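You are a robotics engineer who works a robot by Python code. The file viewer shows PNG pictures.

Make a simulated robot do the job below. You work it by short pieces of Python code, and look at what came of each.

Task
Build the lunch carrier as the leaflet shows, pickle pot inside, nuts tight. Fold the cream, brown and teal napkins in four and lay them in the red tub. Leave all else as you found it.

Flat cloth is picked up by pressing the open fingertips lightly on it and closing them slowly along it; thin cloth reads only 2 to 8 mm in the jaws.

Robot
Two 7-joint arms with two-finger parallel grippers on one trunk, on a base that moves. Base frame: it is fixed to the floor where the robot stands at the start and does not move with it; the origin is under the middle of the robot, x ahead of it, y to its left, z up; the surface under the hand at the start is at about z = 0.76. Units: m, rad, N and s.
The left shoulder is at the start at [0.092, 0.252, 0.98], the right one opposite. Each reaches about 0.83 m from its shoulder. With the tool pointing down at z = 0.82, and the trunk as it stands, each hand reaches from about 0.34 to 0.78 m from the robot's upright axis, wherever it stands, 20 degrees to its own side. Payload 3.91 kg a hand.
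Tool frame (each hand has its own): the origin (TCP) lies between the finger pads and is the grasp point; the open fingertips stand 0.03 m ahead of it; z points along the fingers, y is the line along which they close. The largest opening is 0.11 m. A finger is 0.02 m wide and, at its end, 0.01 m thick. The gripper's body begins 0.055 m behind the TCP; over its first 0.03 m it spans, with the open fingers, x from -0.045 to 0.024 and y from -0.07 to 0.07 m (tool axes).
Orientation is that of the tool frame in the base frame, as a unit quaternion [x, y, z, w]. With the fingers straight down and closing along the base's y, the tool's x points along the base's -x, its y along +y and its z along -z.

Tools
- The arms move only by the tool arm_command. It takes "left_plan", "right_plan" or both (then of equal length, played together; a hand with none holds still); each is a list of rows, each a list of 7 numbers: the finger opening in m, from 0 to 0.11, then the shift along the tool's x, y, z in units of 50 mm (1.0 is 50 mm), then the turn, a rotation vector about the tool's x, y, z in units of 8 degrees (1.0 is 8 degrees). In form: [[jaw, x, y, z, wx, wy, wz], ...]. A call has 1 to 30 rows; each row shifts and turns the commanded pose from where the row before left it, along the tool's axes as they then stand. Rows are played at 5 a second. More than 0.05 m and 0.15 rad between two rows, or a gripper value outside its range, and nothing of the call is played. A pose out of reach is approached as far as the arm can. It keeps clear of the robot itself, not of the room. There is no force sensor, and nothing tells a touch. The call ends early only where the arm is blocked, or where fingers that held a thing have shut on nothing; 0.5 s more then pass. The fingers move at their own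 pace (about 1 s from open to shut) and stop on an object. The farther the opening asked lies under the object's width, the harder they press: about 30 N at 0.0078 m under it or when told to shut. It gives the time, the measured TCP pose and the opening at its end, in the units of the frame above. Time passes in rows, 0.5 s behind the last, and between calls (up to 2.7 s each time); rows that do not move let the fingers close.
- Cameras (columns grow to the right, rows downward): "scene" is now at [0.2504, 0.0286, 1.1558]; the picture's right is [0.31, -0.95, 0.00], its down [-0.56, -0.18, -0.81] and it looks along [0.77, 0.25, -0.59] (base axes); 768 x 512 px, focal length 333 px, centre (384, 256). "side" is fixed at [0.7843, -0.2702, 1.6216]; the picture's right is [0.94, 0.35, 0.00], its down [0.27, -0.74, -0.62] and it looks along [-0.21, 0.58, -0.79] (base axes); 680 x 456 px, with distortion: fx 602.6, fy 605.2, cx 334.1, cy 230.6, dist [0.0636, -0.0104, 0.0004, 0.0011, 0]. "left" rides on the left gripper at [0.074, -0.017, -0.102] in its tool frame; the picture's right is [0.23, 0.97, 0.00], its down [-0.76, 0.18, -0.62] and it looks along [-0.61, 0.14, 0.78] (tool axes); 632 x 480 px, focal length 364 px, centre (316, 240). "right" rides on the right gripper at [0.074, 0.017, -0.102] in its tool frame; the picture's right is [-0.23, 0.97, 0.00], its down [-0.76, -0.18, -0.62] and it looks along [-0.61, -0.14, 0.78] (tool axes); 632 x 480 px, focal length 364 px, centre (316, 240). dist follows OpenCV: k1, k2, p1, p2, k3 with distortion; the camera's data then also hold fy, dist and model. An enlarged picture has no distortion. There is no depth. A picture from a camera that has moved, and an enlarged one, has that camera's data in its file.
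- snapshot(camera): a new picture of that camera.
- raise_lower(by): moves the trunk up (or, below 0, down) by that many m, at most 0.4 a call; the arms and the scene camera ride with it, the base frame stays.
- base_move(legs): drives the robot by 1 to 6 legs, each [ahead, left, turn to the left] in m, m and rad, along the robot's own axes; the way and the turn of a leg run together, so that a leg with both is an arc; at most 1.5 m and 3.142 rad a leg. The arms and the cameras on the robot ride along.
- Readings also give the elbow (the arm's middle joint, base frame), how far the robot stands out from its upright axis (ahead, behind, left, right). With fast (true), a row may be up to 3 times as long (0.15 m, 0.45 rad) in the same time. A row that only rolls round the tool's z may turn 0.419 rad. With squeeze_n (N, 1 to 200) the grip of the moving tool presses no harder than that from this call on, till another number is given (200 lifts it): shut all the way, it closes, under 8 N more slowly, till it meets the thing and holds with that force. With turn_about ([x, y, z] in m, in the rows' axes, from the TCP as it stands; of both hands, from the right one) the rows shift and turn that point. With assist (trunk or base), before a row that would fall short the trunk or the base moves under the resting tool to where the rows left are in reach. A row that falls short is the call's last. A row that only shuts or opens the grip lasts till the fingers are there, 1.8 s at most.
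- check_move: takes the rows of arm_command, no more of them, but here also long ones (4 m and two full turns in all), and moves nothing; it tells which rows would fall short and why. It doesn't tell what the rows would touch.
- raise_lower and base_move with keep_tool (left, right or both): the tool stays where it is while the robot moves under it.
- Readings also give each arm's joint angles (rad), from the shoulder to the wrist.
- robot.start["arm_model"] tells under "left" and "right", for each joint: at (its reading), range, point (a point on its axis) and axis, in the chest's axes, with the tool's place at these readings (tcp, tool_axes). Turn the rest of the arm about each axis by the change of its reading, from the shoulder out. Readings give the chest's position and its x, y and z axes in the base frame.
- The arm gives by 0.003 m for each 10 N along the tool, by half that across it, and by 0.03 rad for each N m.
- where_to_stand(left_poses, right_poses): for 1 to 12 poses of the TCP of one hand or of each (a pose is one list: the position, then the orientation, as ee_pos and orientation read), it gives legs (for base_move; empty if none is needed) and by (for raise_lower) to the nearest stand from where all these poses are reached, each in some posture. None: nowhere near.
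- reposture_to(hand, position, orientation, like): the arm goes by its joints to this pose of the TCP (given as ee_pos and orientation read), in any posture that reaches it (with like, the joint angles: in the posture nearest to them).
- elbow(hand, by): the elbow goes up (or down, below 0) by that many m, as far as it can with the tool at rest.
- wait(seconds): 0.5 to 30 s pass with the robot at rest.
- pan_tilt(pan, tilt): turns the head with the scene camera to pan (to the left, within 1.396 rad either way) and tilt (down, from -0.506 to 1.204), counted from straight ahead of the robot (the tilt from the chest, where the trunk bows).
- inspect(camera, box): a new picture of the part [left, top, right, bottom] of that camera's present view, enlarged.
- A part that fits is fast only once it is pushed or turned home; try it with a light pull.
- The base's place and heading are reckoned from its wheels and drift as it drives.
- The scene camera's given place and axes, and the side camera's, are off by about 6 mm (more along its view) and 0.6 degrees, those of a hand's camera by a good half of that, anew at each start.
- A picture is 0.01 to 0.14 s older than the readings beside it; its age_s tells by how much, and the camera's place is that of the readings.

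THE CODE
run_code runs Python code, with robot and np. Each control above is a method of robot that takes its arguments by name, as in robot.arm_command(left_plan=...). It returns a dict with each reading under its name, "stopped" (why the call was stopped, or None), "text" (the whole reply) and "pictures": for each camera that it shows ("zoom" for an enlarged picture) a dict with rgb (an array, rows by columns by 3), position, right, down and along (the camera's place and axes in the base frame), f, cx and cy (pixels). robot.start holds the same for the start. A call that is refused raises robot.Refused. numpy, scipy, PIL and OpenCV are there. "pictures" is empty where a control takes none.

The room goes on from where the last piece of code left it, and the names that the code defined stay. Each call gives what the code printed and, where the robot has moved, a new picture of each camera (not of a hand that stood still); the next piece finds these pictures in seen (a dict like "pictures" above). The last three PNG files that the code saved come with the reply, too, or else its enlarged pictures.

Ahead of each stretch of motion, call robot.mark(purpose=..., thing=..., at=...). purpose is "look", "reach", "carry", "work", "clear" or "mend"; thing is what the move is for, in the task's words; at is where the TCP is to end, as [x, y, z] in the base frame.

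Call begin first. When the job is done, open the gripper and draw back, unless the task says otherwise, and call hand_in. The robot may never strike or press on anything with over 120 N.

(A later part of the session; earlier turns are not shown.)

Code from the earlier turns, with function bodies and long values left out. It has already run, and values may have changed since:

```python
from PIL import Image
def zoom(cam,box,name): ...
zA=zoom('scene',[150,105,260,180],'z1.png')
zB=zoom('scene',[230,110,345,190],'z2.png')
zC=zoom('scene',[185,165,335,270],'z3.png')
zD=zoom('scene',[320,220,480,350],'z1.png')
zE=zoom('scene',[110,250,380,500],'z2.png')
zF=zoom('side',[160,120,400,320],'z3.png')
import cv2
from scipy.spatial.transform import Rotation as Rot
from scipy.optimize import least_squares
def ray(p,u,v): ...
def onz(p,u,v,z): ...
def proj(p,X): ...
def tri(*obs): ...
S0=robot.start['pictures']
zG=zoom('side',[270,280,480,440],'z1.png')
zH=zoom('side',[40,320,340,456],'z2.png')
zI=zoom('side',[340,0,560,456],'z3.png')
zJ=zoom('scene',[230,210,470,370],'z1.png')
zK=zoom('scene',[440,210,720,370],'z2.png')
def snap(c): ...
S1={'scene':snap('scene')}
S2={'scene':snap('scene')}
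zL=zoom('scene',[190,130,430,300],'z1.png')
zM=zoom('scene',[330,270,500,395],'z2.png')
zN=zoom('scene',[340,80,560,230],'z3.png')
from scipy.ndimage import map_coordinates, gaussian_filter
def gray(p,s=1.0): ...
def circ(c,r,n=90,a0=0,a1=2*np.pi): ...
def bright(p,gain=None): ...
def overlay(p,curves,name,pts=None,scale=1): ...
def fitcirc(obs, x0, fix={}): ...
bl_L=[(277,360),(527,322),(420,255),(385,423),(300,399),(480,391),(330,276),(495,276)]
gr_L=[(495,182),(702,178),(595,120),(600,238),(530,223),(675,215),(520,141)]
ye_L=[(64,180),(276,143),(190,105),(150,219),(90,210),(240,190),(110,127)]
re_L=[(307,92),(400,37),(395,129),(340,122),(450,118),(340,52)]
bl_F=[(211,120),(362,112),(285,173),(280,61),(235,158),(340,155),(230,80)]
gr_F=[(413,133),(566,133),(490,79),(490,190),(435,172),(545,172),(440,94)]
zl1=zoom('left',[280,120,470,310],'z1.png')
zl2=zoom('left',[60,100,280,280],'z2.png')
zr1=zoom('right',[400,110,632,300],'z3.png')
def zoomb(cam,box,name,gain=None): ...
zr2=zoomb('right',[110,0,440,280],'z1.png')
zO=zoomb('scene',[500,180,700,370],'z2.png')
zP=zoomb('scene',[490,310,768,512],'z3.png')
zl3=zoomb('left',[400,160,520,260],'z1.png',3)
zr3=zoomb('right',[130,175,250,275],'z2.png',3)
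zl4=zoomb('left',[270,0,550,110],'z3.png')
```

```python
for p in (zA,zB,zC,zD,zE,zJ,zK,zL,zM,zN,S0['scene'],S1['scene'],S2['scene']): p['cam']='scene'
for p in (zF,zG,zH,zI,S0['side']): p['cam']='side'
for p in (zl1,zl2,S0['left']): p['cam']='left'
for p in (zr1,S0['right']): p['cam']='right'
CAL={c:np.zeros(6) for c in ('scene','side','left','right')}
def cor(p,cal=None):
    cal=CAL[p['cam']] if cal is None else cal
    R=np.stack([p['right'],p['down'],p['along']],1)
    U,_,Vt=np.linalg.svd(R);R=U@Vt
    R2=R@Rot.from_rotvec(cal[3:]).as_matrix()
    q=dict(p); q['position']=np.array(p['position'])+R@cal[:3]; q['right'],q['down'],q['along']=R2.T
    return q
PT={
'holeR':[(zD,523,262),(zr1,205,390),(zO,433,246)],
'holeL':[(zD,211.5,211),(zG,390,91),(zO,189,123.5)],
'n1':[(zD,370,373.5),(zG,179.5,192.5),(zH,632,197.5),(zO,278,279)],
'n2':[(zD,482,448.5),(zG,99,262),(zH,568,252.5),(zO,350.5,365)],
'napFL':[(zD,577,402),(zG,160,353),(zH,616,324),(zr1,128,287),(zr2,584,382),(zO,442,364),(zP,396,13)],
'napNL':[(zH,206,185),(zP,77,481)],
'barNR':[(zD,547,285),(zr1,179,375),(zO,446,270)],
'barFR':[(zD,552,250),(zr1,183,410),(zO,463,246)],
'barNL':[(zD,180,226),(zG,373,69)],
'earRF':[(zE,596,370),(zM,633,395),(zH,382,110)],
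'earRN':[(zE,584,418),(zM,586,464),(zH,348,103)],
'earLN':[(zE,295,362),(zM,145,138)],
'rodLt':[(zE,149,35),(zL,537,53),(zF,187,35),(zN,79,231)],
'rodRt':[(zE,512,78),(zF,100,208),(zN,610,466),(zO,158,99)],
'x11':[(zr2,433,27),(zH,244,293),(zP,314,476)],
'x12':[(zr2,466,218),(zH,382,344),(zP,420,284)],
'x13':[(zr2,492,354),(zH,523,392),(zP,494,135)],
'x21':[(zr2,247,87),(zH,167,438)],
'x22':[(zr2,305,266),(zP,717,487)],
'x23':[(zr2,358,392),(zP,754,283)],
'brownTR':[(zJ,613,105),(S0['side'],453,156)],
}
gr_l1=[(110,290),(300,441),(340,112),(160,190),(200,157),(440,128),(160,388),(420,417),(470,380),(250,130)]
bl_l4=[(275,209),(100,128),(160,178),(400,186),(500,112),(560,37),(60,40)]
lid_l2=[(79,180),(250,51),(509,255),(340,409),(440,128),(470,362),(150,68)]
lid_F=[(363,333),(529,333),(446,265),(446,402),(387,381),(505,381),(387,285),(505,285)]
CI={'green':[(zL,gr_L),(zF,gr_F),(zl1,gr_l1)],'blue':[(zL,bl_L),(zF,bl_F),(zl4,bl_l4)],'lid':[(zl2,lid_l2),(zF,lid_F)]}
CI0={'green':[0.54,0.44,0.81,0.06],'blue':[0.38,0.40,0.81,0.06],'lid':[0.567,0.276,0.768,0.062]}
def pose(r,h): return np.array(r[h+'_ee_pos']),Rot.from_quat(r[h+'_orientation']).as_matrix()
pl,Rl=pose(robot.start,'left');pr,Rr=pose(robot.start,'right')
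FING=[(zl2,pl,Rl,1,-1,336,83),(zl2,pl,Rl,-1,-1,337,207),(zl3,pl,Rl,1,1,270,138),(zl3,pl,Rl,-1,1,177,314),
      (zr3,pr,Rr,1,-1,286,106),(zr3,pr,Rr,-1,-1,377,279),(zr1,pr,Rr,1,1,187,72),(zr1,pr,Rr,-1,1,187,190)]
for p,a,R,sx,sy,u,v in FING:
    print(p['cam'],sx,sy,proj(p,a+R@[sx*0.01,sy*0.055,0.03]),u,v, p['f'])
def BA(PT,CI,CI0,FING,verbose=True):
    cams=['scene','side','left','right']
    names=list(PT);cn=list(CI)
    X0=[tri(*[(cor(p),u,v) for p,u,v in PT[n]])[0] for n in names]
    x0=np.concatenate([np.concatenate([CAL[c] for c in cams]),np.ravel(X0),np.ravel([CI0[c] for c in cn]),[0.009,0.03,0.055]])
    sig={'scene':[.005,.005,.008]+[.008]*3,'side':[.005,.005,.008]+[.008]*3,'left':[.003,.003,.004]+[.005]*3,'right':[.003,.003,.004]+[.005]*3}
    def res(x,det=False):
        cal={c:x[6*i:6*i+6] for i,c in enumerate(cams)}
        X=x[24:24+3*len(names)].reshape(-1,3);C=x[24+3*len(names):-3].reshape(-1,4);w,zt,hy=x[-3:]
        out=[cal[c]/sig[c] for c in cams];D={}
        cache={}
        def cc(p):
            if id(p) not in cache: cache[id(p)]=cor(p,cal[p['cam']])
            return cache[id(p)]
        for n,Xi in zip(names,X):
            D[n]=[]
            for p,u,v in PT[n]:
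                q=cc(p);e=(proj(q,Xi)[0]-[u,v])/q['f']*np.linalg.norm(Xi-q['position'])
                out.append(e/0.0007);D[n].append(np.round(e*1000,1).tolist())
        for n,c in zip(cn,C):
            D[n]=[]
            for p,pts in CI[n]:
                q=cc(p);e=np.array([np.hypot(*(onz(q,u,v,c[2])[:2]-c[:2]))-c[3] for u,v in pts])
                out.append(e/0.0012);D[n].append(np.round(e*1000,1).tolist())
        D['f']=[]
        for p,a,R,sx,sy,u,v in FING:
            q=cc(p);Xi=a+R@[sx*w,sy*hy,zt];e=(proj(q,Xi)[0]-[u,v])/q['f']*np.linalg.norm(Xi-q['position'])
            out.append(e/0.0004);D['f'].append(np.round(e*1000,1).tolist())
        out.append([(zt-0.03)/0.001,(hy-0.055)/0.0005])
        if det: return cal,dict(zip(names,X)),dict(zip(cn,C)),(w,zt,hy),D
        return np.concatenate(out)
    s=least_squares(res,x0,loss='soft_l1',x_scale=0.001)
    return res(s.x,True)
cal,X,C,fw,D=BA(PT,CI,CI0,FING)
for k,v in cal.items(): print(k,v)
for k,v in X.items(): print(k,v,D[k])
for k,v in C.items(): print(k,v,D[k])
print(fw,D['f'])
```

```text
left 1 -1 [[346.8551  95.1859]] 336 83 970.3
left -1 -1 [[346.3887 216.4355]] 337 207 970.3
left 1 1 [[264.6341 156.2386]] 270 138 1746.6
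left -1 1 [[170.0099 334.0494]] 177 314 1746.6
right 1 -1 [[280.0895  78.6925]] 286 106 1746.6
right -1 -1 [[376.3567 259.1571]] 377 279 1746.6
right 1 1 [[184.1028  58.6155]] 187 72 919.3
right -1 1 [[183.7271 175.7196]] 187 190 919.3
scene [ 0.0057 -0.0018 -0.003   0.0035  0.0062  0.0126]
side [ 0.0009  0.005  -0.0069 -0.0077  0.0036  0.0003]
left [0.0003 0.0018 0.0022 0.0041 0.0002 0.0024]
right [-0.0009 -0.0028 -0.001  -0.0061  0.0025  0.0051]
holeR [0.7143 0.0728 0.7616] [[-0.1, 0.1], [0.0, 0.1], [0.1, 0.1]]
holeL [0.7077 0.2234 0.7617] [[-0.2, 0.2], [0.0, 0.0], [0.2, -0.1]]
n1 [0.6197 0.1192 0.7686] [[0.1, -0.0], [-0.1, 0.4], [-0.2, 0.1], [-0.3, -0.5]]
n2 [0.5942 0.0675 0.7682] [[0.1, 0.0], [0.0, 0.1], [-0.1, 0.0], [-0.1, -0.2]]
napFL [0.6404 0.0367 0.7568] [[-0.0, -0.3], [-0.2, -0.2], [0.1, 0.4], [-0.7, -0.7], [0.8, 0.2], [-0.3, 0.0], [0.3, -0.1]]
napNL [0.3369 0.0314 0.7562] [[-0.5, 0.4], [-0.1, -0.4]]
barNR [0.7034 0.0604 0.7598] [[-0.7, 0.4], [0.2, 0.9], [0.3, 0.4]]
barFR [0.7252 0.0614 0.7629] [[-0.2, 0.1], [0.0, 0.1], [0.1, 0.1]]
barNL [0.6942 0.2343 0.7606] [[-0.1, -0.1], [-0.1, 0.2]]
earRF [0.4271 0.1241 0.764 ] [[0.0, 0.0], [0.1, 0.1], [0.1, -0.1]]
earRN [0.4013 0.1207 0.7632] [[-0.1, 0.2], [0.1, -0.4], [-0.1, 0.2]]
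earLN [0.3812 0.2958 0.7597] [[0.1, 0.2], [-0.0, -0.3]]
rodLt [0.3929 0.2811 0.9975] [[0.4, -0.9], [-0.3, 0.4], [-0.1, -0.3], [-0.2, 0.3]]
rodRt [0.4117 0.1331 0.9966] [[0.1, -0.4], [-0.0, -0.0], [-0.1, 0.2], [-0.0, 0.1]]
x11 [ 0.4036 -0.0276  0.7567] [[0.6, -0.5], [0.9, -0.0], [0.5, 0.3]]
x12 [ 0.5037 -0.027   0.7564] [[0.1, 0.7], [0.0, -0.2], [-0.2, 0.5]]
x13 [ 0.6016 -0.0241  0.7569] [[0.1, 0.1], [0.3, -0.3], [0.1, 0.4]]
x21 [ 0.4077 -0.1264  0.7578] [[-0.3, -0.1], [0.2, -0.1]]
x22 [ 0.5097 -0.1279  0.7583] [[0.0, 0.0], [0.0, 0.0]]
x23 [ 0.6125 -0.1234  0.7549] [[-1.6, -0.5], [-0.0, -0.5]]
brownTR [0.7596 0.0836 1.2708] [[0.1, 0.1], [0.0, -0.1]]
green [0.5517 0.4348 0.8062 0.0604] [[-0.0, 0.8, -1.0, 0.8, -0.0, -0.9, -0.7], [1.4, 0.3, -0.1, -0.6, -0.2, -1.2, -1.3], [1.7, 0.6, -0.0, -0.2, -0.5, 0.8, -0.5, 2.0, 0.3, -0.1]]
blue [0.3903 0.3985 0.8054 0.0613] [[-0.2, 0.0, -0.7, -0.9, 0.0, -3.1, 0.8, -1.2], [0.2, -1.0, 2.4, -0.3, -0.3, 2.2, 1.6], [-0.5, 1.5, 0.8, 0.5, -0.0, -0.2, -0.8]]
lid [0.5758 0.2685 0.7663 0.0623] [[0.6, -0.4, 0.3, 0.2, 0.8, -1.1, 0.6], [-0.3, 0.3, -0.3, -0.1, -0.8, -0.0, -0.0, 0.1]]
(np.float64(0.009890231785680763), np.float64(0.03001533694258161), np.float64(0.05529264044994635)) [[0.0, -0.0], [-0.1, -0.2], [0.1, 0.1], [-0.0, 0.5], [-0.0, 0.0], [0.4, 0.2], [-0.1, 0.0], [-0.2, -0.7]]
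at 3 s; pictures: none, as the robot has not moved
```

```python
CAL.update(cal)
def edge_pts(q,c,r,w=0.002,pol=0,n=120,s=1.0,a0=0,a1=2*np.pi,minc=1.0,ch=None):
    # search radial edge around circle (c,r); pol +1: brighter outward, -1 darker outward
    g=gaussian_filter(q['rgb'].astype(float).mean(2) if ch is None else q['rgb'].astype(float)@np.array(ch),s)
    H,W=g.shape;out=[]
    rs=np.linspace(r-w,r+w,41)
    for a in np.linspace(a0,a1,n,endpoint=False):
        P=np.stack([c[0]+rs*np.cos(a),c[1]+rs*np.sin(a),np.full(len(rs),c[2])],1)
        uv=proj(q,P)
        if uv.min()<2 or uv[:,0].max()>W-2 or uv[:,1].max()>H-2: continue
        val=map_coordinates(g,[uv[:,1]-.5,uv[:,0]-.5],order=3,prefilter=False)
        step=np.linalg.norm(uv[1]-uv[0])
        d=np.gradient(val)/step
        d=d*pol if pol else abs(d)
        i=np.argmax(d)
        if 0<i<len(d)-1 and d[i]>minc: out.append(uv[i])
    return np.array(out)
def refine(pics,x0,fix={},it=3,**k):
    x=np.array(x0,float)
    w=k.pop('w',0.002)
    for i in range(it):
        obs=[(q,edge_pts(q,x[:3],x[3],w=w if i==0 else min(w,0.0012),**k)) for q in pics]
        obs=[o for o in obs if len(o[1])]
        x,e=fitcirc(obs,x,fix)
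    return x,round(float(e),2),[len(o[1]) for o in obs]
cL,cF,cE,cM=cor(zL),cor(zF),cor(zE),cor(zM)
print('green inner',refine([cL,cF,cor(zl1),cor(zN)],[0.5517,0.4348,0.8062,0.059],pol=-1))
print('blue inner',refine([cL,cF,cor(zl4),cE],[0.3903,0.3985,0.8054,0.059],pol=-1))
for nm,o in [('yellow',ye_L),('red',re_L)]:
    x,_=fitcirc([(cL,o)],[0.45,0.5,0.81,0.06],{2:0.806})
    x[3]-=0.001
    print(nm,refine([cL],x,{2:0.806},pol=-1))
mid=(X['rodLt']+X['rodRt'])/2
print(mid,np.linalg.norm(X['rodLt']-X['rodRt']),np.linalg.norm(X['holeL']-X['holeR']))
print(tri((cE,323,343),(cF,234,251),(cM,196,132)),tri((cE,570,391),(cF,166,412),(cM,577,406)))
overlay(cM,[circ([mid[0],mid[1],0.768],0.062),circ([mid[0],mid[1],0.768],0.058)],'z1.png')
overlay(cL,[circ([0.5517,0.4348,0.806],0.062),circ([0.5517,0.4348,0.760],0.062),circ([0.3903,0.3985,0.806],0.062),circ([0.3903,0.3985,0.760],0.062)],'z2.png')
```

```text
green inner (array([0.551 , 0.4333, 0.8072, 0.0587]), 0.44, [84, 120, 102, 83])
blue inner (array([0.3895, 0.3981, 0.806 , 0.0587]), 0.48, [120, 103, 25, 109])
yellow (array([0.3736, 0.6198, 0.806 , 0.0588]), 0.39, [88])
red (array([0.527 , 0.6057, 0.806 , 0.0581]), 0.33, [89])
[0.4023 0.2071 0.9971] 0.1491589353376181 0.1507253552837394
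(array([0.3932, 0.2828, 0.7657]), [0.0011, 0.0005, 0.0007]) (array([0.4116, 0.1331, 0.7653]), [0.0002, 0.0002, 0.0003])
at 3 s; pictures: z1.png, z2.png
```

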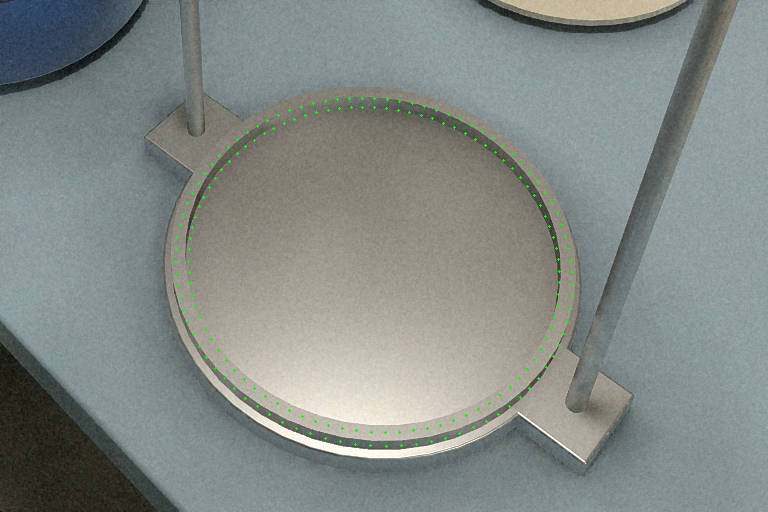

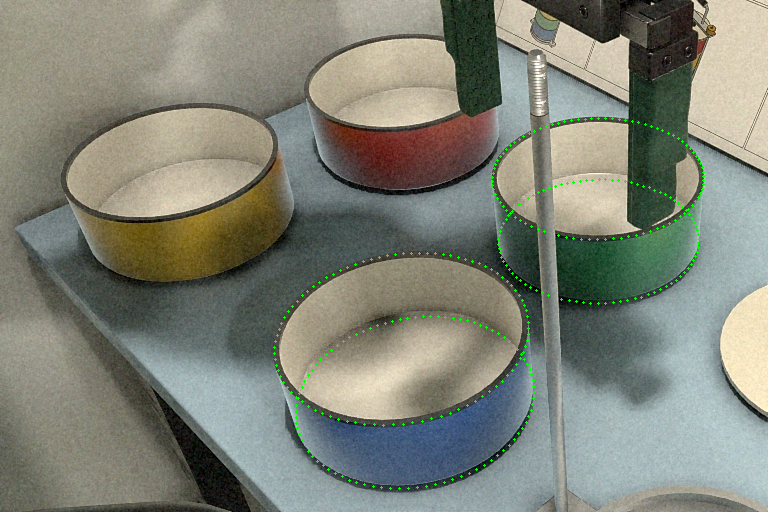

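```python
from scipy.spatial.transform import Slerp
STATE=dict(robot.start)
def upd(r):
    for k,v in r.items():
        if k not in('pictures',): STATE[k]=v
    for c,p in r.get('pictures',{}).items():
        if c!='zoom': p['cam']=c
    return r
def cur(h): return np.array(STATE[h+'_ee_pos']),Rot.from_quat(STATE[h+'_orientation'])
def Rdown(yang,tilt=0,tdir=0):
    # tool down, tool y at yang degrees from base x; fingers leaned by tilt degrees toward azimuth tdir
    a=np.radians(yang);y=np.array([np.cos(a),np.sin(a),0]);z=np.array([0,0,-1.]);x=np.cross(y,z)
    R=Rot.from_matrix(np.stack([x,y,z],1))
    if tilt:
        t=np.radians(tdir);ax=np.array([np.sin(t),-np.cos(t),0])
        R=Rot.from_rotvec(ax*np.radians(tilt))*R
    return R
JAW={'left':0.11,'right':0.11}
def W(p=None,R=None,jaw=None,v=None,w=None,n=None): return dict(p=p,R=R,jaw=jaw,v=v,w=w,n=n)
def knots(h,wps,v=0.042,w=0.13,start=None):
    p,R=cur(h) if start is None else start[:2]
    j=JAW[h] if start is None or len(start)<3 else start[2]
    T=[0];P=[np.array(p,float)];Q=[R];J=[j]
    for k in wps:
        p2=P[-1] if k['p'] is None else np.array(k['p'],float);R2=Q[-1] if k['R'] is None else k['R'];j2=J[-1] if k['jaw'] is None else k['jaw']
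        t=max(np.linalg.norm(p2-P[-1])/(k['v'] or v),(Q[-1].inv()*R2).magnitude()/(k['w'] or w),k['n'] or 0,1e-3)
        T.append(T[-1]+t);P.append(p2);Q.append(R2);J.append(j2)
    return np.array(T),np.array(P),Q,np.array(J)
def sample(K,b=2.0,N=None):
    T,P,Q,J=K
    if N is None: N=int(np.ceil(T[-1]+b*0.75-1e-6))
    T=T*(N-b*0.75)/T[-1]
    sl=Slerp(T,Rot.concatenate(Q));out=[]
    for i in range(0,N+1):
        if i==0: out.append((P[0],Q[0],J[0]));continue
        if i==N: out.append((P[-1],Q[-1],J[-1]));continue
        ts=np.clip(i-b*0.375+np.linspace(-b/2,b/2,15),0,T[-1])
        p=np.array([np.interp(ts,T,P[:,k]).mean() for k in range(3)])
        out.append((p,sl(ts).mean(),float(np.interp(ts,T,J).mean())))
    return out
def torows(S):
    rows=[]
    for (p0,R0,_),(p1,R1,j) in zip(S[:-1],S[1:]):
        d=R0.inv().apply(p1-p0)/0.05;wv=(R0.inv()*R1).as_rotvec()/np.radians(8)
        rows.append([float(np.clip(round(j,4),0,0.11))]+[float(round(x,5)) for x in list(d)+list(wv)])
    return rows
def plan(h,wps,b=2.0,N=None,**k): return torows(sample(knots(h,wps,**k),b,N))
def brief(r,hands=('left','right')):
    s='t=%.1f stopped=%s'%(r['clock'],r['stopped'])
    for h in hands:
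        R=Rot.from_quat(r[h+'_orientation']).as_matrix()
        s+='\n %s p=%s yang=%.1f z=%s w=%.4f\n   q=%s elbow=%s'%(h,np.array(r[h+'_ee_pos']),np.degrees(np.arctan2(R[1,1],R[0,1])),np.round(R[:,2],3),r[h+'_width'],r[h+'_joint angles'],r[h+'_elbow'])
    print(s)
def play(left=None,right=None,quiet=False,**k):
    n=len(left or right);r=None
    for i in range(0,n,30):
        a={}
        if left: a['left_plan']=left[i:i+30]
        if right: a['right_plan']=right[i:i+30]
        r=upd(robot.arm_command(**a,**k))
        if left: JAW['left']=a['left_plan'][-1][0]
        if right: JAW['right']=a['right_plan'][-1][0]
        if r['stopped']: print('STOPPED',r['text']);break
    if not quiet: brief(r,[h for h,x in(('left',left),('right',right)) if x])
    return r
def go(h,wps,b=2.0,N=None,v=0.042,w=0.13,**k):
    return play(**{h:plan(h,wps,b,N,v=v,w=w)},**k)
def grip(h,j,**k): return play(**{h:[[j,0,0,0,0,0,0]]},**k)
def check(h,poses):
    p,R=cur(h)
    S=[(p,R,JAW[h])]+[(np.array(a,float),b,JAW[h]) for a,b in poses]
    r=robot.check_move(**{h+'_plan':torows(S)});print(r['text'])
c0=cor(S0['scene']);c1=cor(S1['scene']);c2=cor(S2['scene']);cs=cor(S0['side'])
ZT=0.756
print('table corner near left',onz(cL,17,228,ZT),'left edge',onz(cs,420,110,ZT),'far edge',onz(cor(zO),450,66,ZT),onz(cs,520,270,ZT))
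print('near edge',onz(cL,283,510,ZT),onz(cor(zH),250,50,ZT))
o,d=ray(c1,157,200);print('wall corner at x=.84,.88',o+d*(0.84-o[0])/d[0],o+d*(0.88-o[0])/d[0])
print('leaflet bottom right',onz(cor(zO),108,101,ZT),'top right',tri((c1,323,382),(c0,343,110),(c2,594,33)),'top left',tri((c1,131,373),(c0,147,100),(cs,544,19)))
cr=cor(S0['right'])
print('right edge',onz(cr,10,10,ZT),onz(cr,205,295,ZT))
FC=np.array([0.4024,0.2078]);FA=7.07
def u2(a): return np.array([np.cos(np.radians(a)),np.sin(np.radians(a))])
TIN={'blue':[0.3895,0.3981],'green':[0.551,0.4333],'yellow':[0.3736,0.6198],'red':[0.527,0.6057]}
def rimp(c,a,z): return np.r_[np.array(c)-0.0603*u2(a),z]
check('left',[(rimp(TIN['blue'],15,0.88),Rdown(15)),(rimp(TIN['blue'],15,0.808),Rdown(15)),(rimp(TIN['blue'],15,1.07),Rdown(15)),(rimp(FC,FA,1.07),Rdown(FA)),(rimp(FC,FA,0.817),Rdown(FA))])
```

```text
table corner near left [0.2878 0.695  0.756 ] left edge [0.6201 0.7189 0.756 ] far edge [0.9064 0.1355 0.756 ] [0.8892 0.3818 0.756 ]
near edge [0.3014 0.3817 0.756 ] [0.3084 0.1394 0.756 ]
wall corner at x=.84,.88 [0.84   0.6794 1.3944] [0.88   0.7245 1.406 ]
leaflet bottom right [0.695  0.2755 0.756 ] top right (array([0.8487, 0.2871, 1.0204]), [0.001, 0.0012, 0.0021]) top left (array([0.8074, 0.6992, 1.0254]), [0.0008, 0.0007, 0.0001])
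right edge [ 0.3361 -0.298   0.756 ] [ 0.6974 -0.2849  0.756 ]
left hand would fall short: row 3, 4 (row 3: joint 1, 6 at its end (1 is at the shoulder); short by 0.091 m and 0.0 rad; another posture of the arm reaches the last pose; with assist the robot looks for a place from which the rows are in reach)
at 3 s; pictures: scene, side
```

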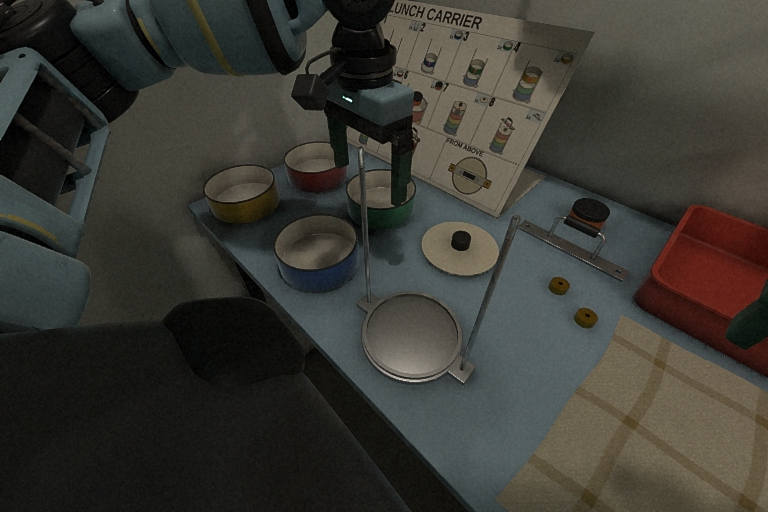

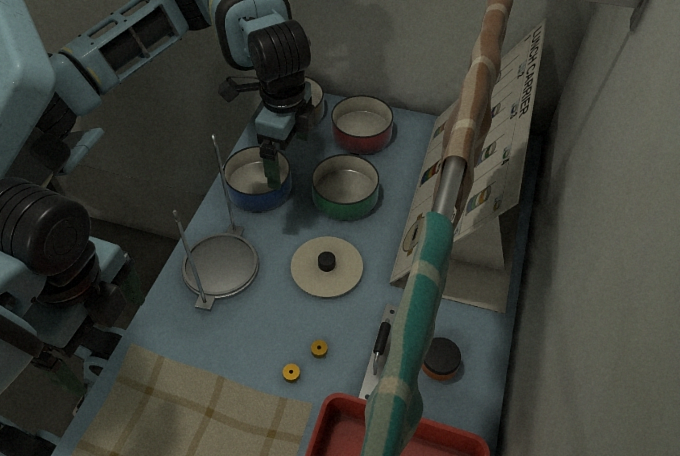

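```python
def P7(p,R): return [float(x) for x in list(p)+list(R.as_quat())]
poses=[P7(rimp(TIN['blue'],15,0.808),Rdown(15)),P7(rimp(TIN['blue'],15,1.06),Rdown(15)),P7(rimp(FC,FA,1.06),Rdown(FA)),P7(rimp(FC,FA,0.817),Rdown(FA)),
 P7(rimp(TIN['green'],25,0.808),Rdown(25)),P7(rimp(TIN['yellow'],50,0.808),Rdown(50)),P7(rimp(TIN['red'],45,0.808),Rdown(45))]
r=robot.where_to_stand(left_poses=poses);print(r['text'])
AM=robot.start['arm_model']
def fk(h,q,chest=None):
    m=AM[h];T=np.eye(4);pts=[];axs=[]
    for i in range(7):
        pts.append((T@np.r_[m['point'][i],1])[:3]);axs.append(T[:3,:3]@m['axis'][i])
        a=np.array(m['axis'][i]);a=a/np.linalg.norm(a);R=Rot.from_rotvec(a*(q[i]-m['at'][i])).as_matrix();c=np.array(m['point'][i])
        M=np.eye(4);M[:3,:3]=R;M[:3,3]=c-R@c;T=T@M
    p=(T@np.r_[m['tcp'],1])[:3];R=T[:3,:3]@np.array(m['tool_axes']).T
    cp,cR=chest if chest is not None else (np.array(STATE['chest position']),np.array(STATE['chest axes']).T)
    return cp+cR@p,cR@R,np.array(pts)@cR.T+cp,np.array(axs)@cR.T
p,R,pts,axs=fk('left',STATE['left_joint angles']);print(p,R,pts)
def ik(h,p,R,q0,chest=None,wq=0.002):
    m=AM[h];lo,hi=np.array(m['range']).T
    def res(q):
        a,B,_,_=fk(h,q,chest)
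        return np.r_[(a-p)*5,Rot.from_matrix(B.T@R.as_matrix()).as_rotvec(),wq*(q-q0)]
    s=least_squares(res,np.clip(q0,lo+.021,hi-.021),bounds=(lo+.02,hi-.02))
    return s.x,np.linalg.norm(s.fun[:3])/5,np.linalg.norm(s.fun[3:6])
```

```text
legs: []
by: 0.0
[0.4706 0.3705 0.9178] [[-1.0001  0.0028  0.0047]
 [ 0.0028  1.     -0.0001]
 [-0.0047  0.     -1.0001]] [[0.0918 0.1821 0.9805]
 [0.0918 0.2521 0.9805]
 [0.1247 0.345  0.9964]
 [0.2283 0.551  1.0414]
 [0.3182 0.5085 1.0676]
 [0.4698 0.3705 1.1077]
 [0.47   0.3705 1.0528]]
at 3 s; pictures: scene, side
```

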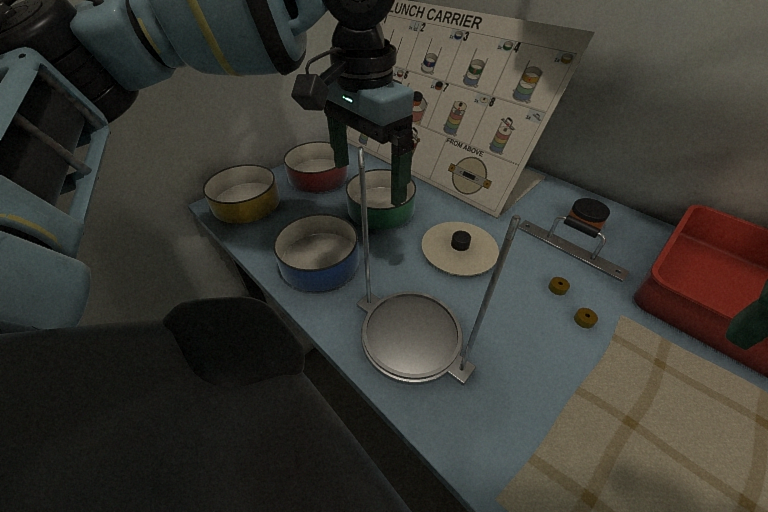

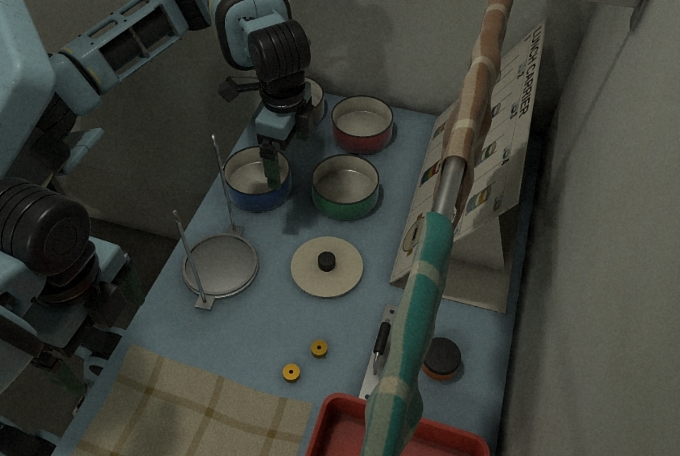

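```python
cp=np.array(STATE['chest position']);cR=np.array(STATE['chest axes']).T
for dz,dx,dp in [(0.08,0,0),(0.12,0,0),(0.16,0,0),(0.12,-0.04,-12),(0.16,-0.05,-16),(0.2,-0.06,-20)]:
    ch=(cp+[dx,0,dz],Rot.from_euler('y',dp,degrees=True).as_matrix()@cR)
    print('dz',dz,dx,dp)
    q=np.array(STATE['left_joint angles'])
    for nm,p,R in [('pick',rimp(TIN['blue'],15,0.808),Rdown(15)),('up',rimp(TIN['blue'],15,1.06),Rdown(15)),('over',rimp(FC,FA,1.06),Rdown(FA)),('down',rimp(FC,FA,0.817),Rdown(FA)),('yellow',rimp(TIN['yellow'],50,0.808),Rdown(50)),('red',rimp(TIN['red'],45,0.808),Rdown(45))]:
        q,e,ea=ik('left',p,R,q,ch);print('  ',nm,np.round(q,2),round(e,4),round(ea,3),fk('left',q,ch)[2][3])
```

```text
dz 0.08 0 0
   pick [ 2.39  1.62 -1.99  2.43  1.38 -1.42 -0.48] 0.0 0.0 [0.105  0.5858 1.0504]
   up [ 2.95  1.46 -1.65  2.25  2.08 -1.99 -0.41] 0.0051 0.024 [0.1417 0.5798 1.1024]
   over [ 2.9   0.91 -1.62  2.29  2.22 -1.66 -0.04] 0.0 0.0 [0.2683 0.4965 1.2046]
   down [ 2.37  0.91 -1.96  2.49  1.41 -1.33  0.14] 0.0001 0.001 [0.3168 0.4981 1.084 ]
   yellow [ 2.33  1.85 -1.86  1.96  1.48 -1.43 -0.58] 0.0 0.0 [0.0297 0.58   1.0444]
   red [ 2.29  1.39 -1.85  1.52  1.59 -1.37 -0.65] 0.0 0.0 [0.182  0.5739 1.0589]
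dz 0.12 0 0
   pick [ 2.31  1.58 -2.07  2.39  1.27 -1.3  -0.46] 0.0 0.0 [0.1167 0.5851 1.0885]
   up [ 2.81  1.52 -1.61  2.32  1.99 -1.95 -0.42] 0.0 0.0 [0.1317 0.5829 1.1262]
   over [ 2.77  0.93 -1.59  2.37  2.11 -1.63  0.01] 0.0 0.0 [0.2812 0.5012 1.2178]
   down [ 2.22  0.9  -1.97  2.46  1.27 -1.32  0.14] 0.0 0.0 [0.3196 0.4964 1.0913]
   yellow [ 2.23  1.81 -1.9   1.92  1.46 -1.28 -0.57] 0.0 0.0 [0.0404 0.5821 1.0902]
   red [ 2.2   1.36 -1.87  1.49  1.59 -1.26 -0.66] 0.0 0.0 [0.19   0.5714 1.0904]
dz 0.16 0 0
   pick [ 2.24  1.52 -2.15  2.33  1.17 -1.18 -0.42] 0.0 0.0 [0.1343 0.5832 1.1253]
   up [ 2.73  1.57 -1.66  2.38  1.89 -1.86 -0.45] 0.0 0.0 [0.1193 0.5849 1.1531]
   over [ 2.68  0.94 -1.63  2.44  1.99 -1.57  0.04] 0.0 0.0 [0.2887 0.504  1.2377]
   down [ 2.12  0.88 -2.01  2.4   1.14 -1.28  0.15] 0.0 0.0 [0.322  0.4919 1.1063]
   yellow [ 2.14  1.76 -1.96  1.88  1.44 -1.13 -0.55] 0.0 0.0 [0.0568 0.5843 1.1316]
   red [ 2.13  1.32 -1.9   1.44  1.6  -1.15 -0.66] 0.0 0.0 [0.2014 0.5672 1.1212]
dz 0.12 -0.04 -12
   pick [ 2.2   1.46 -2.17  2.27  1.32 -1.26 -0.46] 0.0 0.0 [0.1172 0.5802 1.0998]
   up [ 2.68  1.43 -1.78  2.22  1.93 -1.88 -0.48] 0.0 0.0 [0.116  0.5778 1.1461]
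   over [ 2.6   0.9  -1.72  2.26  2.06 -1.59 -0.11] 0.0 0.0 [0.2473 0.4933 1.231 ]
   down [ 2.09  0.86 -2.04  2.33  1.33 -1.25  0.05] 0.0 0.0 [0.2923 0.4862 1.112 ]
   yellow [ 2.1   1.7  -1.98  1.82  1.48 -1.27 -0.56] 0.0 0.0 [0.0407 0.5857 1.0909]
   red [ 2.01  1.23 -1.92  1.33  1.66 -1.24 -0.71] 0.0 0.0 [0.1915 0.5565 1.0953]
dz 0.16 -0.05 -16
   pick [ 2.08  1.37 -2.25  2.19  1.26 -1.12 -0.43] 0.0 0.0 [0.1346 0.5738 1.1395]
   up [ 2.55  1.45 -1.86  2.25  1.84 -1.78 -0.5 ] 0.0 0.0 [0.1046 0.5792 1.1779]
   over [ 2.46  0.9  -1.79  2.29  1.95 -1.52 -0.1 ] 0.0 0.0 [0.247  0.4938 1.256 ]
   down [ 1.94  0.82 -2.08  2.24  1.24 -1.18  0.04] 0.0 0.0 [0.2908 0.4776 1.1325]
   yellow [ 1.96  1.61 -2.05  1.75  1.49 -1.13 -0.55] 0.0 0.0 [0.057  0.5858 1.1319]
   red [ 1.87  1.16 -1.96  1.22  1.71 -1.14 -0.74] 0.0 0.0 [0.2028 0.5456 1.1233]
dz 0.2 -0.06 -20
   pick [ 1.93  1.27 -2.31  2.09  1.22 -0.99 -0.4 ] 0.0 0.0 [0.155  0.5637 1.1751]
   up [ 2.41  1.46 -1.92  2.25  1.74 -1.68 -0.51] 0.0 0.0 [0.0967 0.5795 1.212 ]
   over [ 2.3   0.89 -1.84  2.3   1.83 -1.45 -0.1 ] 0.0 0.0 [0.2479 0.4928 1.2784]
   down [ 1.78  0.78 -2.1   2.14  1.17 -1.12  0.02] 0.0 0.0 [0.2877 0.4678 1.1511]
   yellow [ 1.8   1.52 -2.09  1.65  1.51 -0.99 -0.54] 0.0 0.0 [0.0779 0.583  1.1689]
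   red [ 1.7   1.07 -1.97  1.09  1.76 -1.05 -0.8 ] 0.0 0.0 [0.2147 0.5306 1.1447]
at 3 s; pictures: none, as the robot has not moved
```

```python
robot.mark(purpose="reach",thing="blue tin of the lunch carrier",at=[0.4709,0.3698,0.9179])
r=upd(robot.raise_lower(by=0.16,keep_tool='left'));print(r['text'])
check('left',[(rimp(TIN['blue'],15,0.88),Rdown(15)),(rimp(TIN['blue'],15,0.808),Rdown(15)),(rimp(TIN['blue'],15,1.07),Rdown(15)),(rimp(FC,FA,1.07),Rdown(FA)),(rimp(FC,FA,0.817),Rdown(FA))])
```

```text
clock: 6.1
left_ee_pos: [0.4705, 0.3699, 0.9172]
left_orientation: [0.003, 1.0, 0.0, 0.003]
left_width: 0.11
left_joint angles: [2.269, 1.161, -1.929, 1.895, 1.604, -1.396, 0.712]
left_elbow: [0.221, 0.5461, 1.158]
right_ee_pos: [0.431, -0.0561, 1.1724]
right_orientation: [0.001, 1.0, -0.004, 0.001]
right_width: 0.11
right_joint angles: [2.293, 0.305, -1.173, 1.669, -1.264, 2.012, -1.662]
right_elbow: [0.3769, -0.3259, 1.2248]
trunk travel left (down, up): [-0.399, 0.115]
robot x, y, heading: [0.0014, 0.002, 0.002]
stands out: [0.52, 0.29, 0.62, 0.4]
chest position: [0.0466, -0.0001, 1.1424]
chest axes: [[0.8904, 0.0, -0.4553], [0.0, 1.0, 0.0], [0.4553, 0.0, 0.8904]]
head pan, tilt: [0.85, 0.799]
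every row is in reach
at 6 s; pictures: scene, right, side
```

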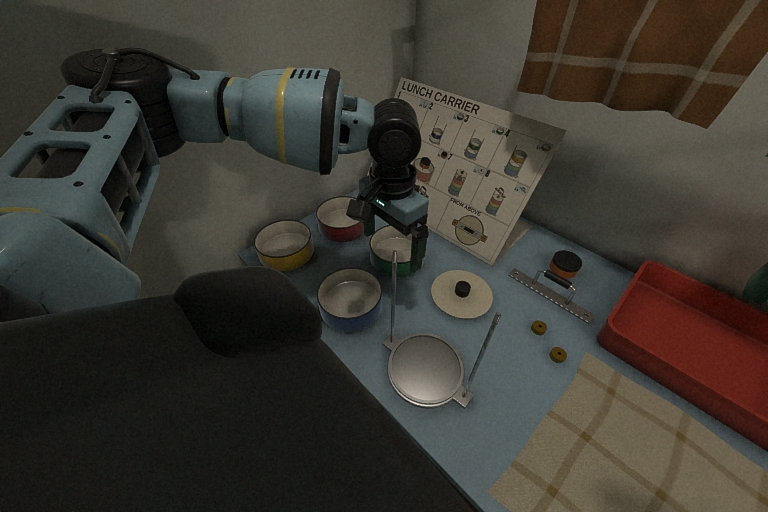

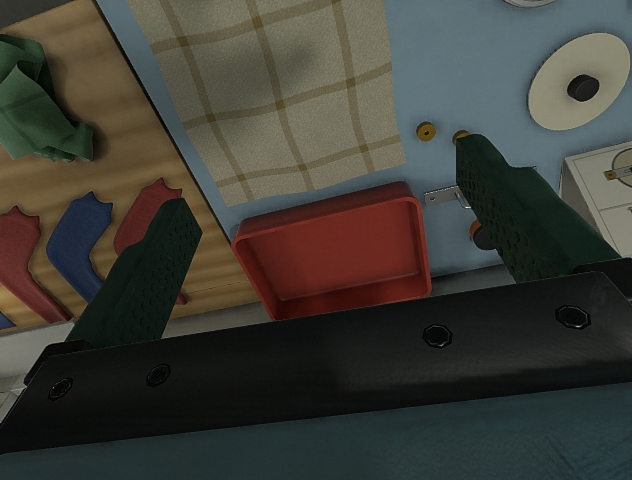

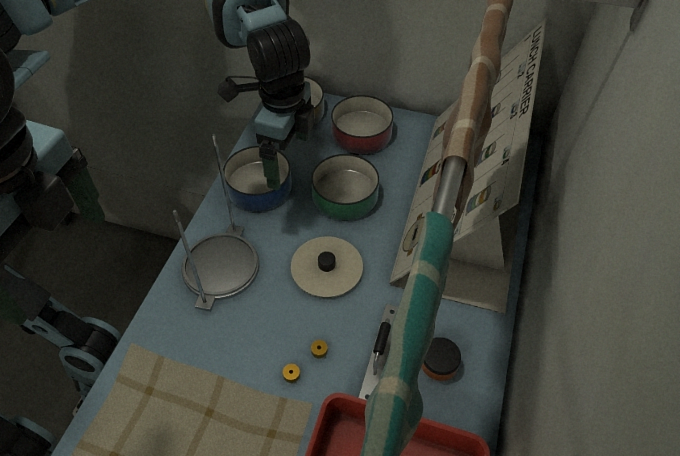

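```python
g=rimp(TIN['blue'],15,0.808)
robot.mark(purpose="reach",thing="blue tin",at=g.tolist())
r=go('left',[W([0.41,0.41,0.905],Rdown(55),0.07),W(g+[0,0,0.05],Rdown(15),0.036)])
q=cor(r['pictures']['left'])
overlay(q,[circ(TIN['blue']+[0.8065],0.0587),circ(np.r_[FC,0.769],0.0595),circ(TIN['green']+[0.8065],0.0587)],'z1.png')
print(refine([q],TIN['blue']+[0.8065,0.0587],{3:0.0587},pol=-1,w=0.003))
print(r['text'])
```

```text
t=9.0 stopped=None
 left p=[0.3313 0.3823 0.8588] yang=15.0 z=[-0.001 -0.002 -1.   ] w=0.0358
   q=[2.128, 1.517, -1.979, 2.327, 1.349, -1.335, -0.475] elbow=[0.1102, 0.583, 1.1271]
Traceback (most recent call last):
  File "code18", line 4, in <module>
    q=cor(r['pictures']['left'])
          ~~~~~~~~~~~~~^^^^^^^^
KeyError: 'left'
at 9 s; pictures: scene, left, side
```

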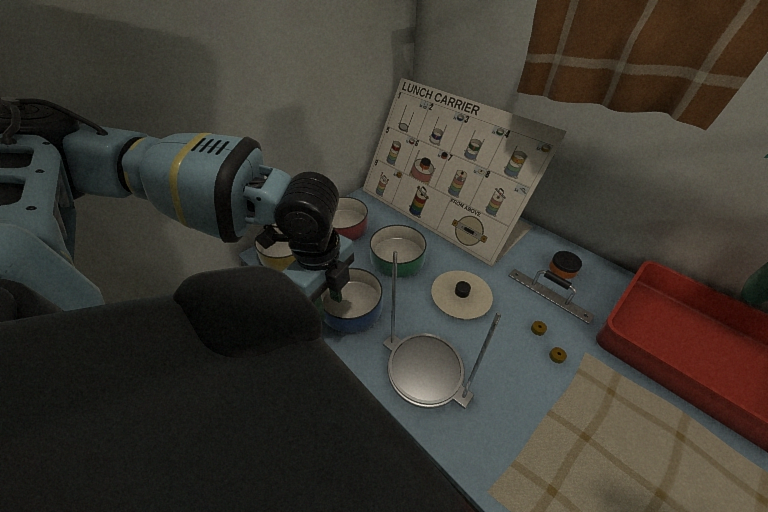

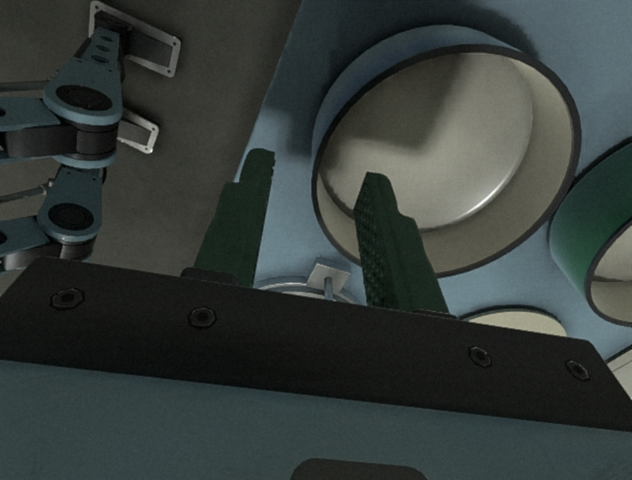

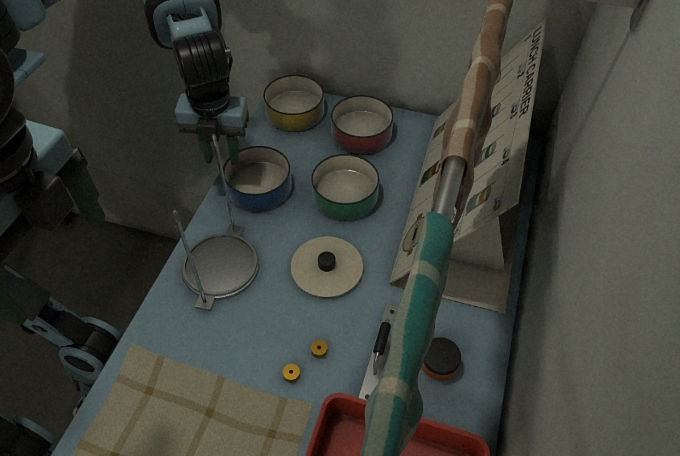

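```python
def snap(c):
    p=robot.snapshot(camera=c)['pictures'][c];p['cam']=c;return p
q=cor(snap('left'))
overlay(q,[circ(TIN['blue']+[0.8065],0.0587),circ(np.r_[FC,0.769],0.0595),circ(TIN['green']+[0.8065],0.0587)],'z1.png')
print(refine([q],TIN['blue']+[0.8065,0.0587],{3:0.0587},pol=-1,w=0.003))
z9=zoomb('scene',[355,135,455,225],'z2.png')
zs=zoomb('side',[250,60,410,170],'z3.png')
print(refine([cor(zs),cL],[0.3736,0.6198,0.8065,0.0587],pol=-1,w=0.003),refine([cor(zs),cL],[0.527,0.6057,0.8065,0.0587],pol=-1,w=0.003))
```

```text
(array([0.3902, 0.3958, 0.8065, 0.0587]), 0.32, [108])
(array([0.373 , 0.6165, 0.8075, 0.0583]), 0.52, [113, 116]) (array([0.5263, 0.604 , 0.807 , 0.0582]), 0.46, [119, 90])
at 9 s; pictures: z1.png, z2.png, z3.png
```

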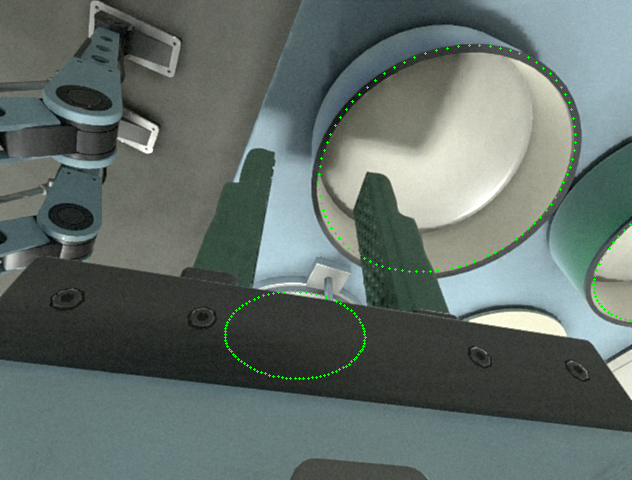

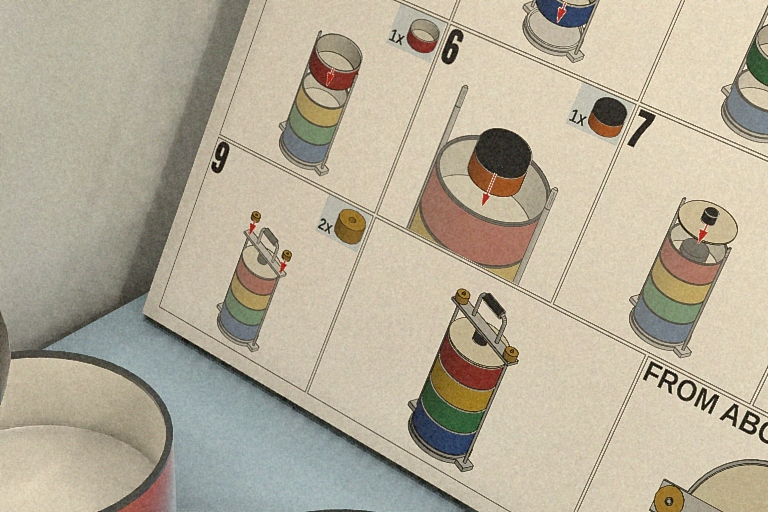

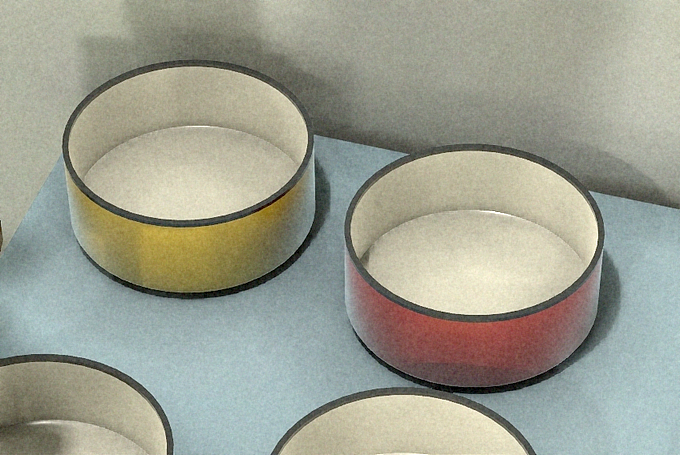

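```python
TIN['blue']=[0.3902,0.3958];TIN['yellow']=[0.3732,0.616];TIN['red']=[0.5263,0.603]
g=rimp(TIN['blue'],15,0.808)
rows=plan('left',[W(g,Rdown(15),0.03,v=0.025)])+[[0,0,0,0,0,0,0]]
r=play(left=rows)
def held_tin(h='left'):
    q=cor(snap(h));p,R=cur(h)
    c=p+R.apply([0,0.0603,0.0015])
    x,e,n=refine([q],[c[0],c[1],c[2],0.0587],{3:0.0587},pol=-1,w=0.003)
    print('tin rim',x,e,n,'in tool',R.inv().apply(x[:3]-p))
    return q,x
q,x=held_tin()
check('left',[(g+[0,0,0.2],Rdown(15)),(g+[0,-0.02,0.277],Rdown(15)),(rimp(FC,FA,1.085),Rdown(FA)),(rimp(FC,FA,0.817),Rdown(FA))])
```

```text
t=10.7 stopped=None
 left p=[0.3321 0.3803 0.8082] yang=15.1 z=[-0.     0.003 -1.   ] w=0.0027
   q=[2.112, 1.442, -2.15, 2.264, 1.236, -1.183, -0.422] elbow=[0.133, 0.579, 1.1242]
tin rim [0.3911 0.3952 0.8051 0.0587] 0.37 [58] in tool [-0.001   0.0609  0.0031]
every row is in reach
at 11 s; pictures: scene, left, side
```

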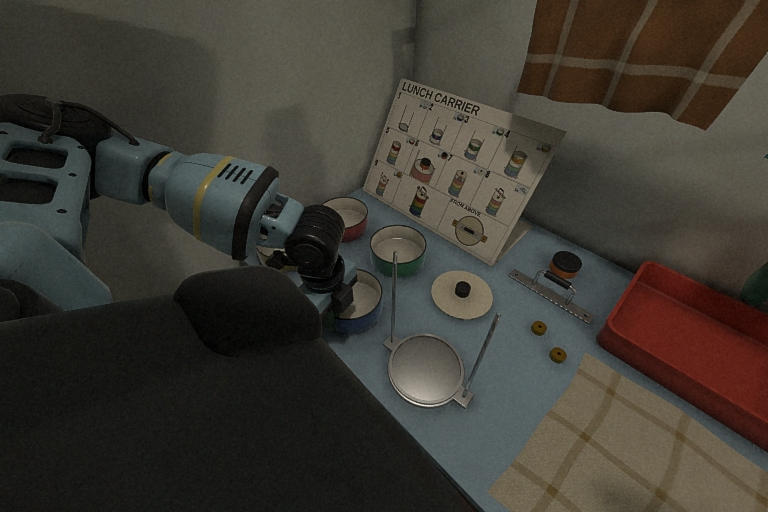

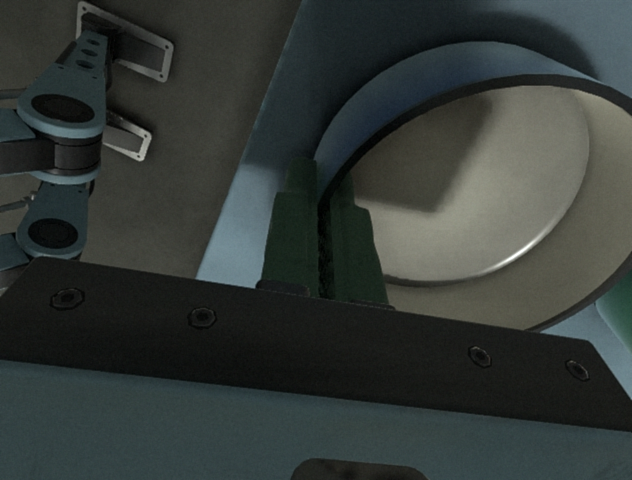

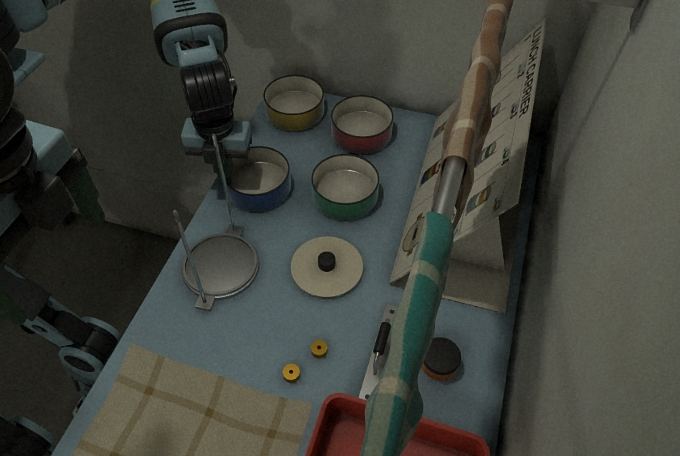

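```python
robot.mark(purpose="carry",thing="blue tin onto the frame",at=rimp(FC,FA,0.818).tolist())
r=go('left',[W(g+[0,0,0.04],v=0.03),W(g+[0,-0.005,0.21]),W(g+[0.003,-0.04,0.272],Rdown(12)),W(rimp(FC,FA,1.08),Rdown(FA))])
q,x=held_tin()
zs=zoomb('side',[110,60,330,330],'z1.png')
zc=zoomb('scene',[340,220,540,420],'z2.png')
```

```text
t=13.7 stopped=None
 left p=[0.3426 0.2    1.0792] yang=7.2 z=[ 0.  0. -1.] w=0.0025
   q=[2.573, 0.911, -1.665, 2.313, 2.03, -1.595, -0.054] elbow=[0.2609, 0.497, 1.2491]
tin rim [0.4035 0.2068 1.0756 0.0587] 0.36 [64] in tool [-0.0009  0.0613  0.0036]
at 14 s; pictures: scene, left, side, z1.png, z2.png
```

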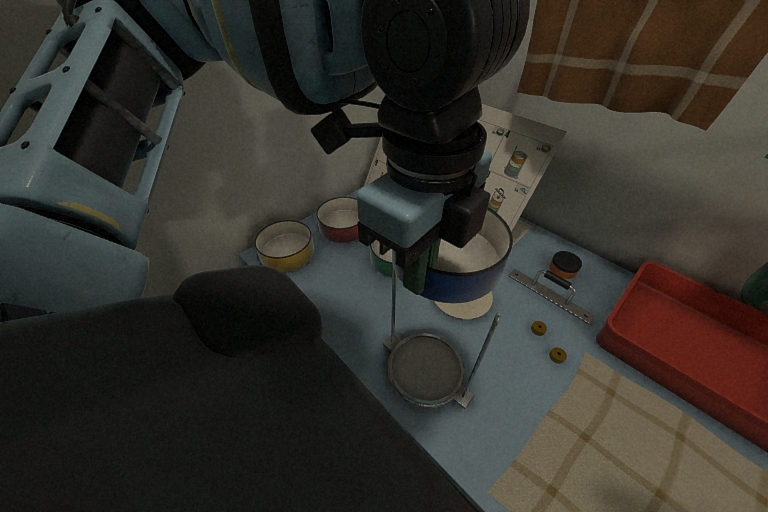

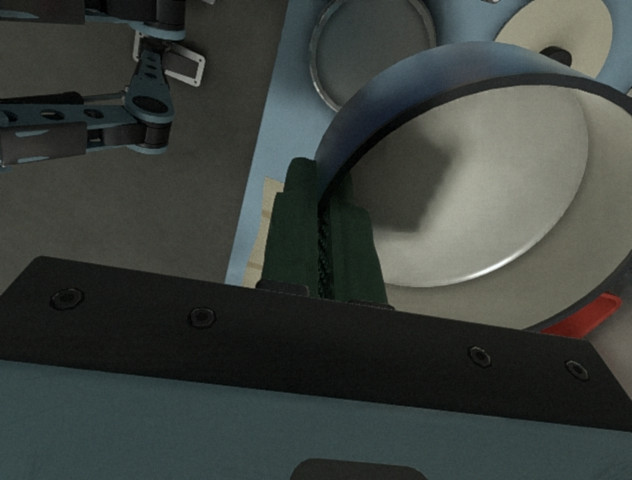

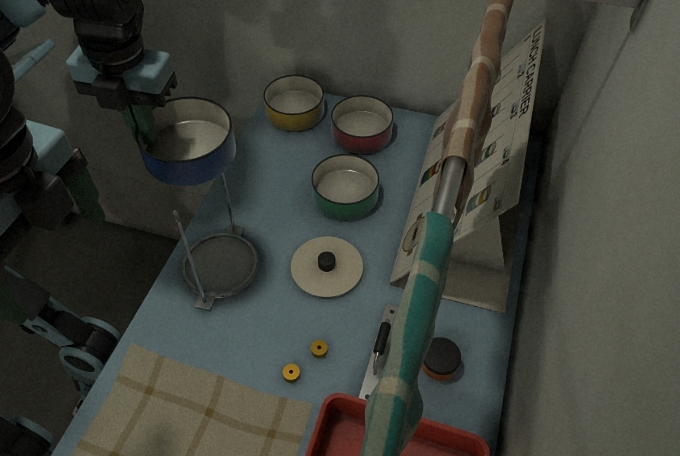

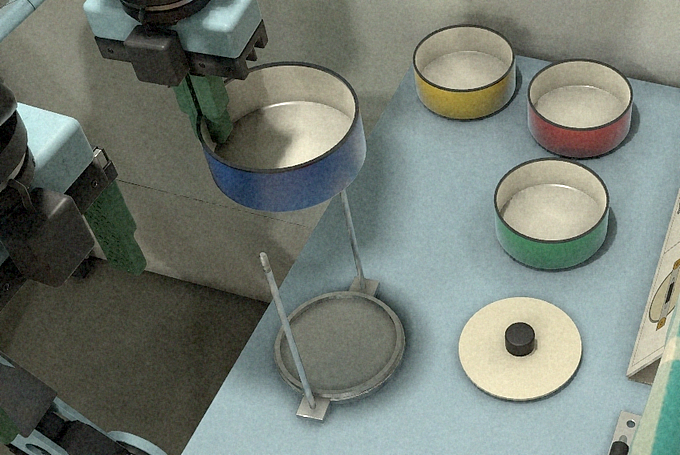

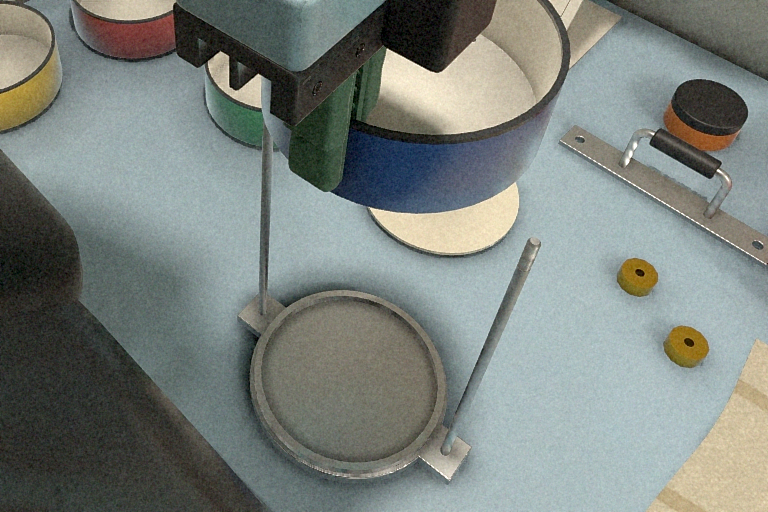

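```python
print('frame side',refine([cor(zs)],[FC[0],FC[1],0.769,0.0595],{2:0.769},w=0.002))
print('frame scene',refine([cor(zc),cM],[FC[0],FC[1],0.769,0.0595],w=0.0015,pol=1))
print('tin fixed cams',refine([cor(zs),cor(zc)],x,{3:0.0587},pol=-1,w=0.003))
zl=zoomb('left',[290,0,460,128],'z1.png')
overlay(cor(zl),[circ(np.r_[FC,0.769],0.0595),circ(np.r_[FC,0.769],0.064)],'z1.png')
overlay(cor(zs),[circ(np.r_[FC,0.769],0.0595),circ(x[:3],0.0587)],'z2.png')
overlay(cor(zc),[circ(np.r_[FC,0.769],0.0595),circ(x[:3],0.0587)],'z3.png')
```

```text
frame side (array([0.4027, 0.2093, 0.769 , 0.0587]), 0.26, [110])
frame scene (array([0.4038, 0.2091, 0.7693, 0.0587]), 0.26, [114, 89])
tin fixed cams (array([0.4026, 0.2079, 1.0775, 0.0587]), 0.57, [71, 52])
at 14 s; pictures: z1.png, z2.png, z3.png
```

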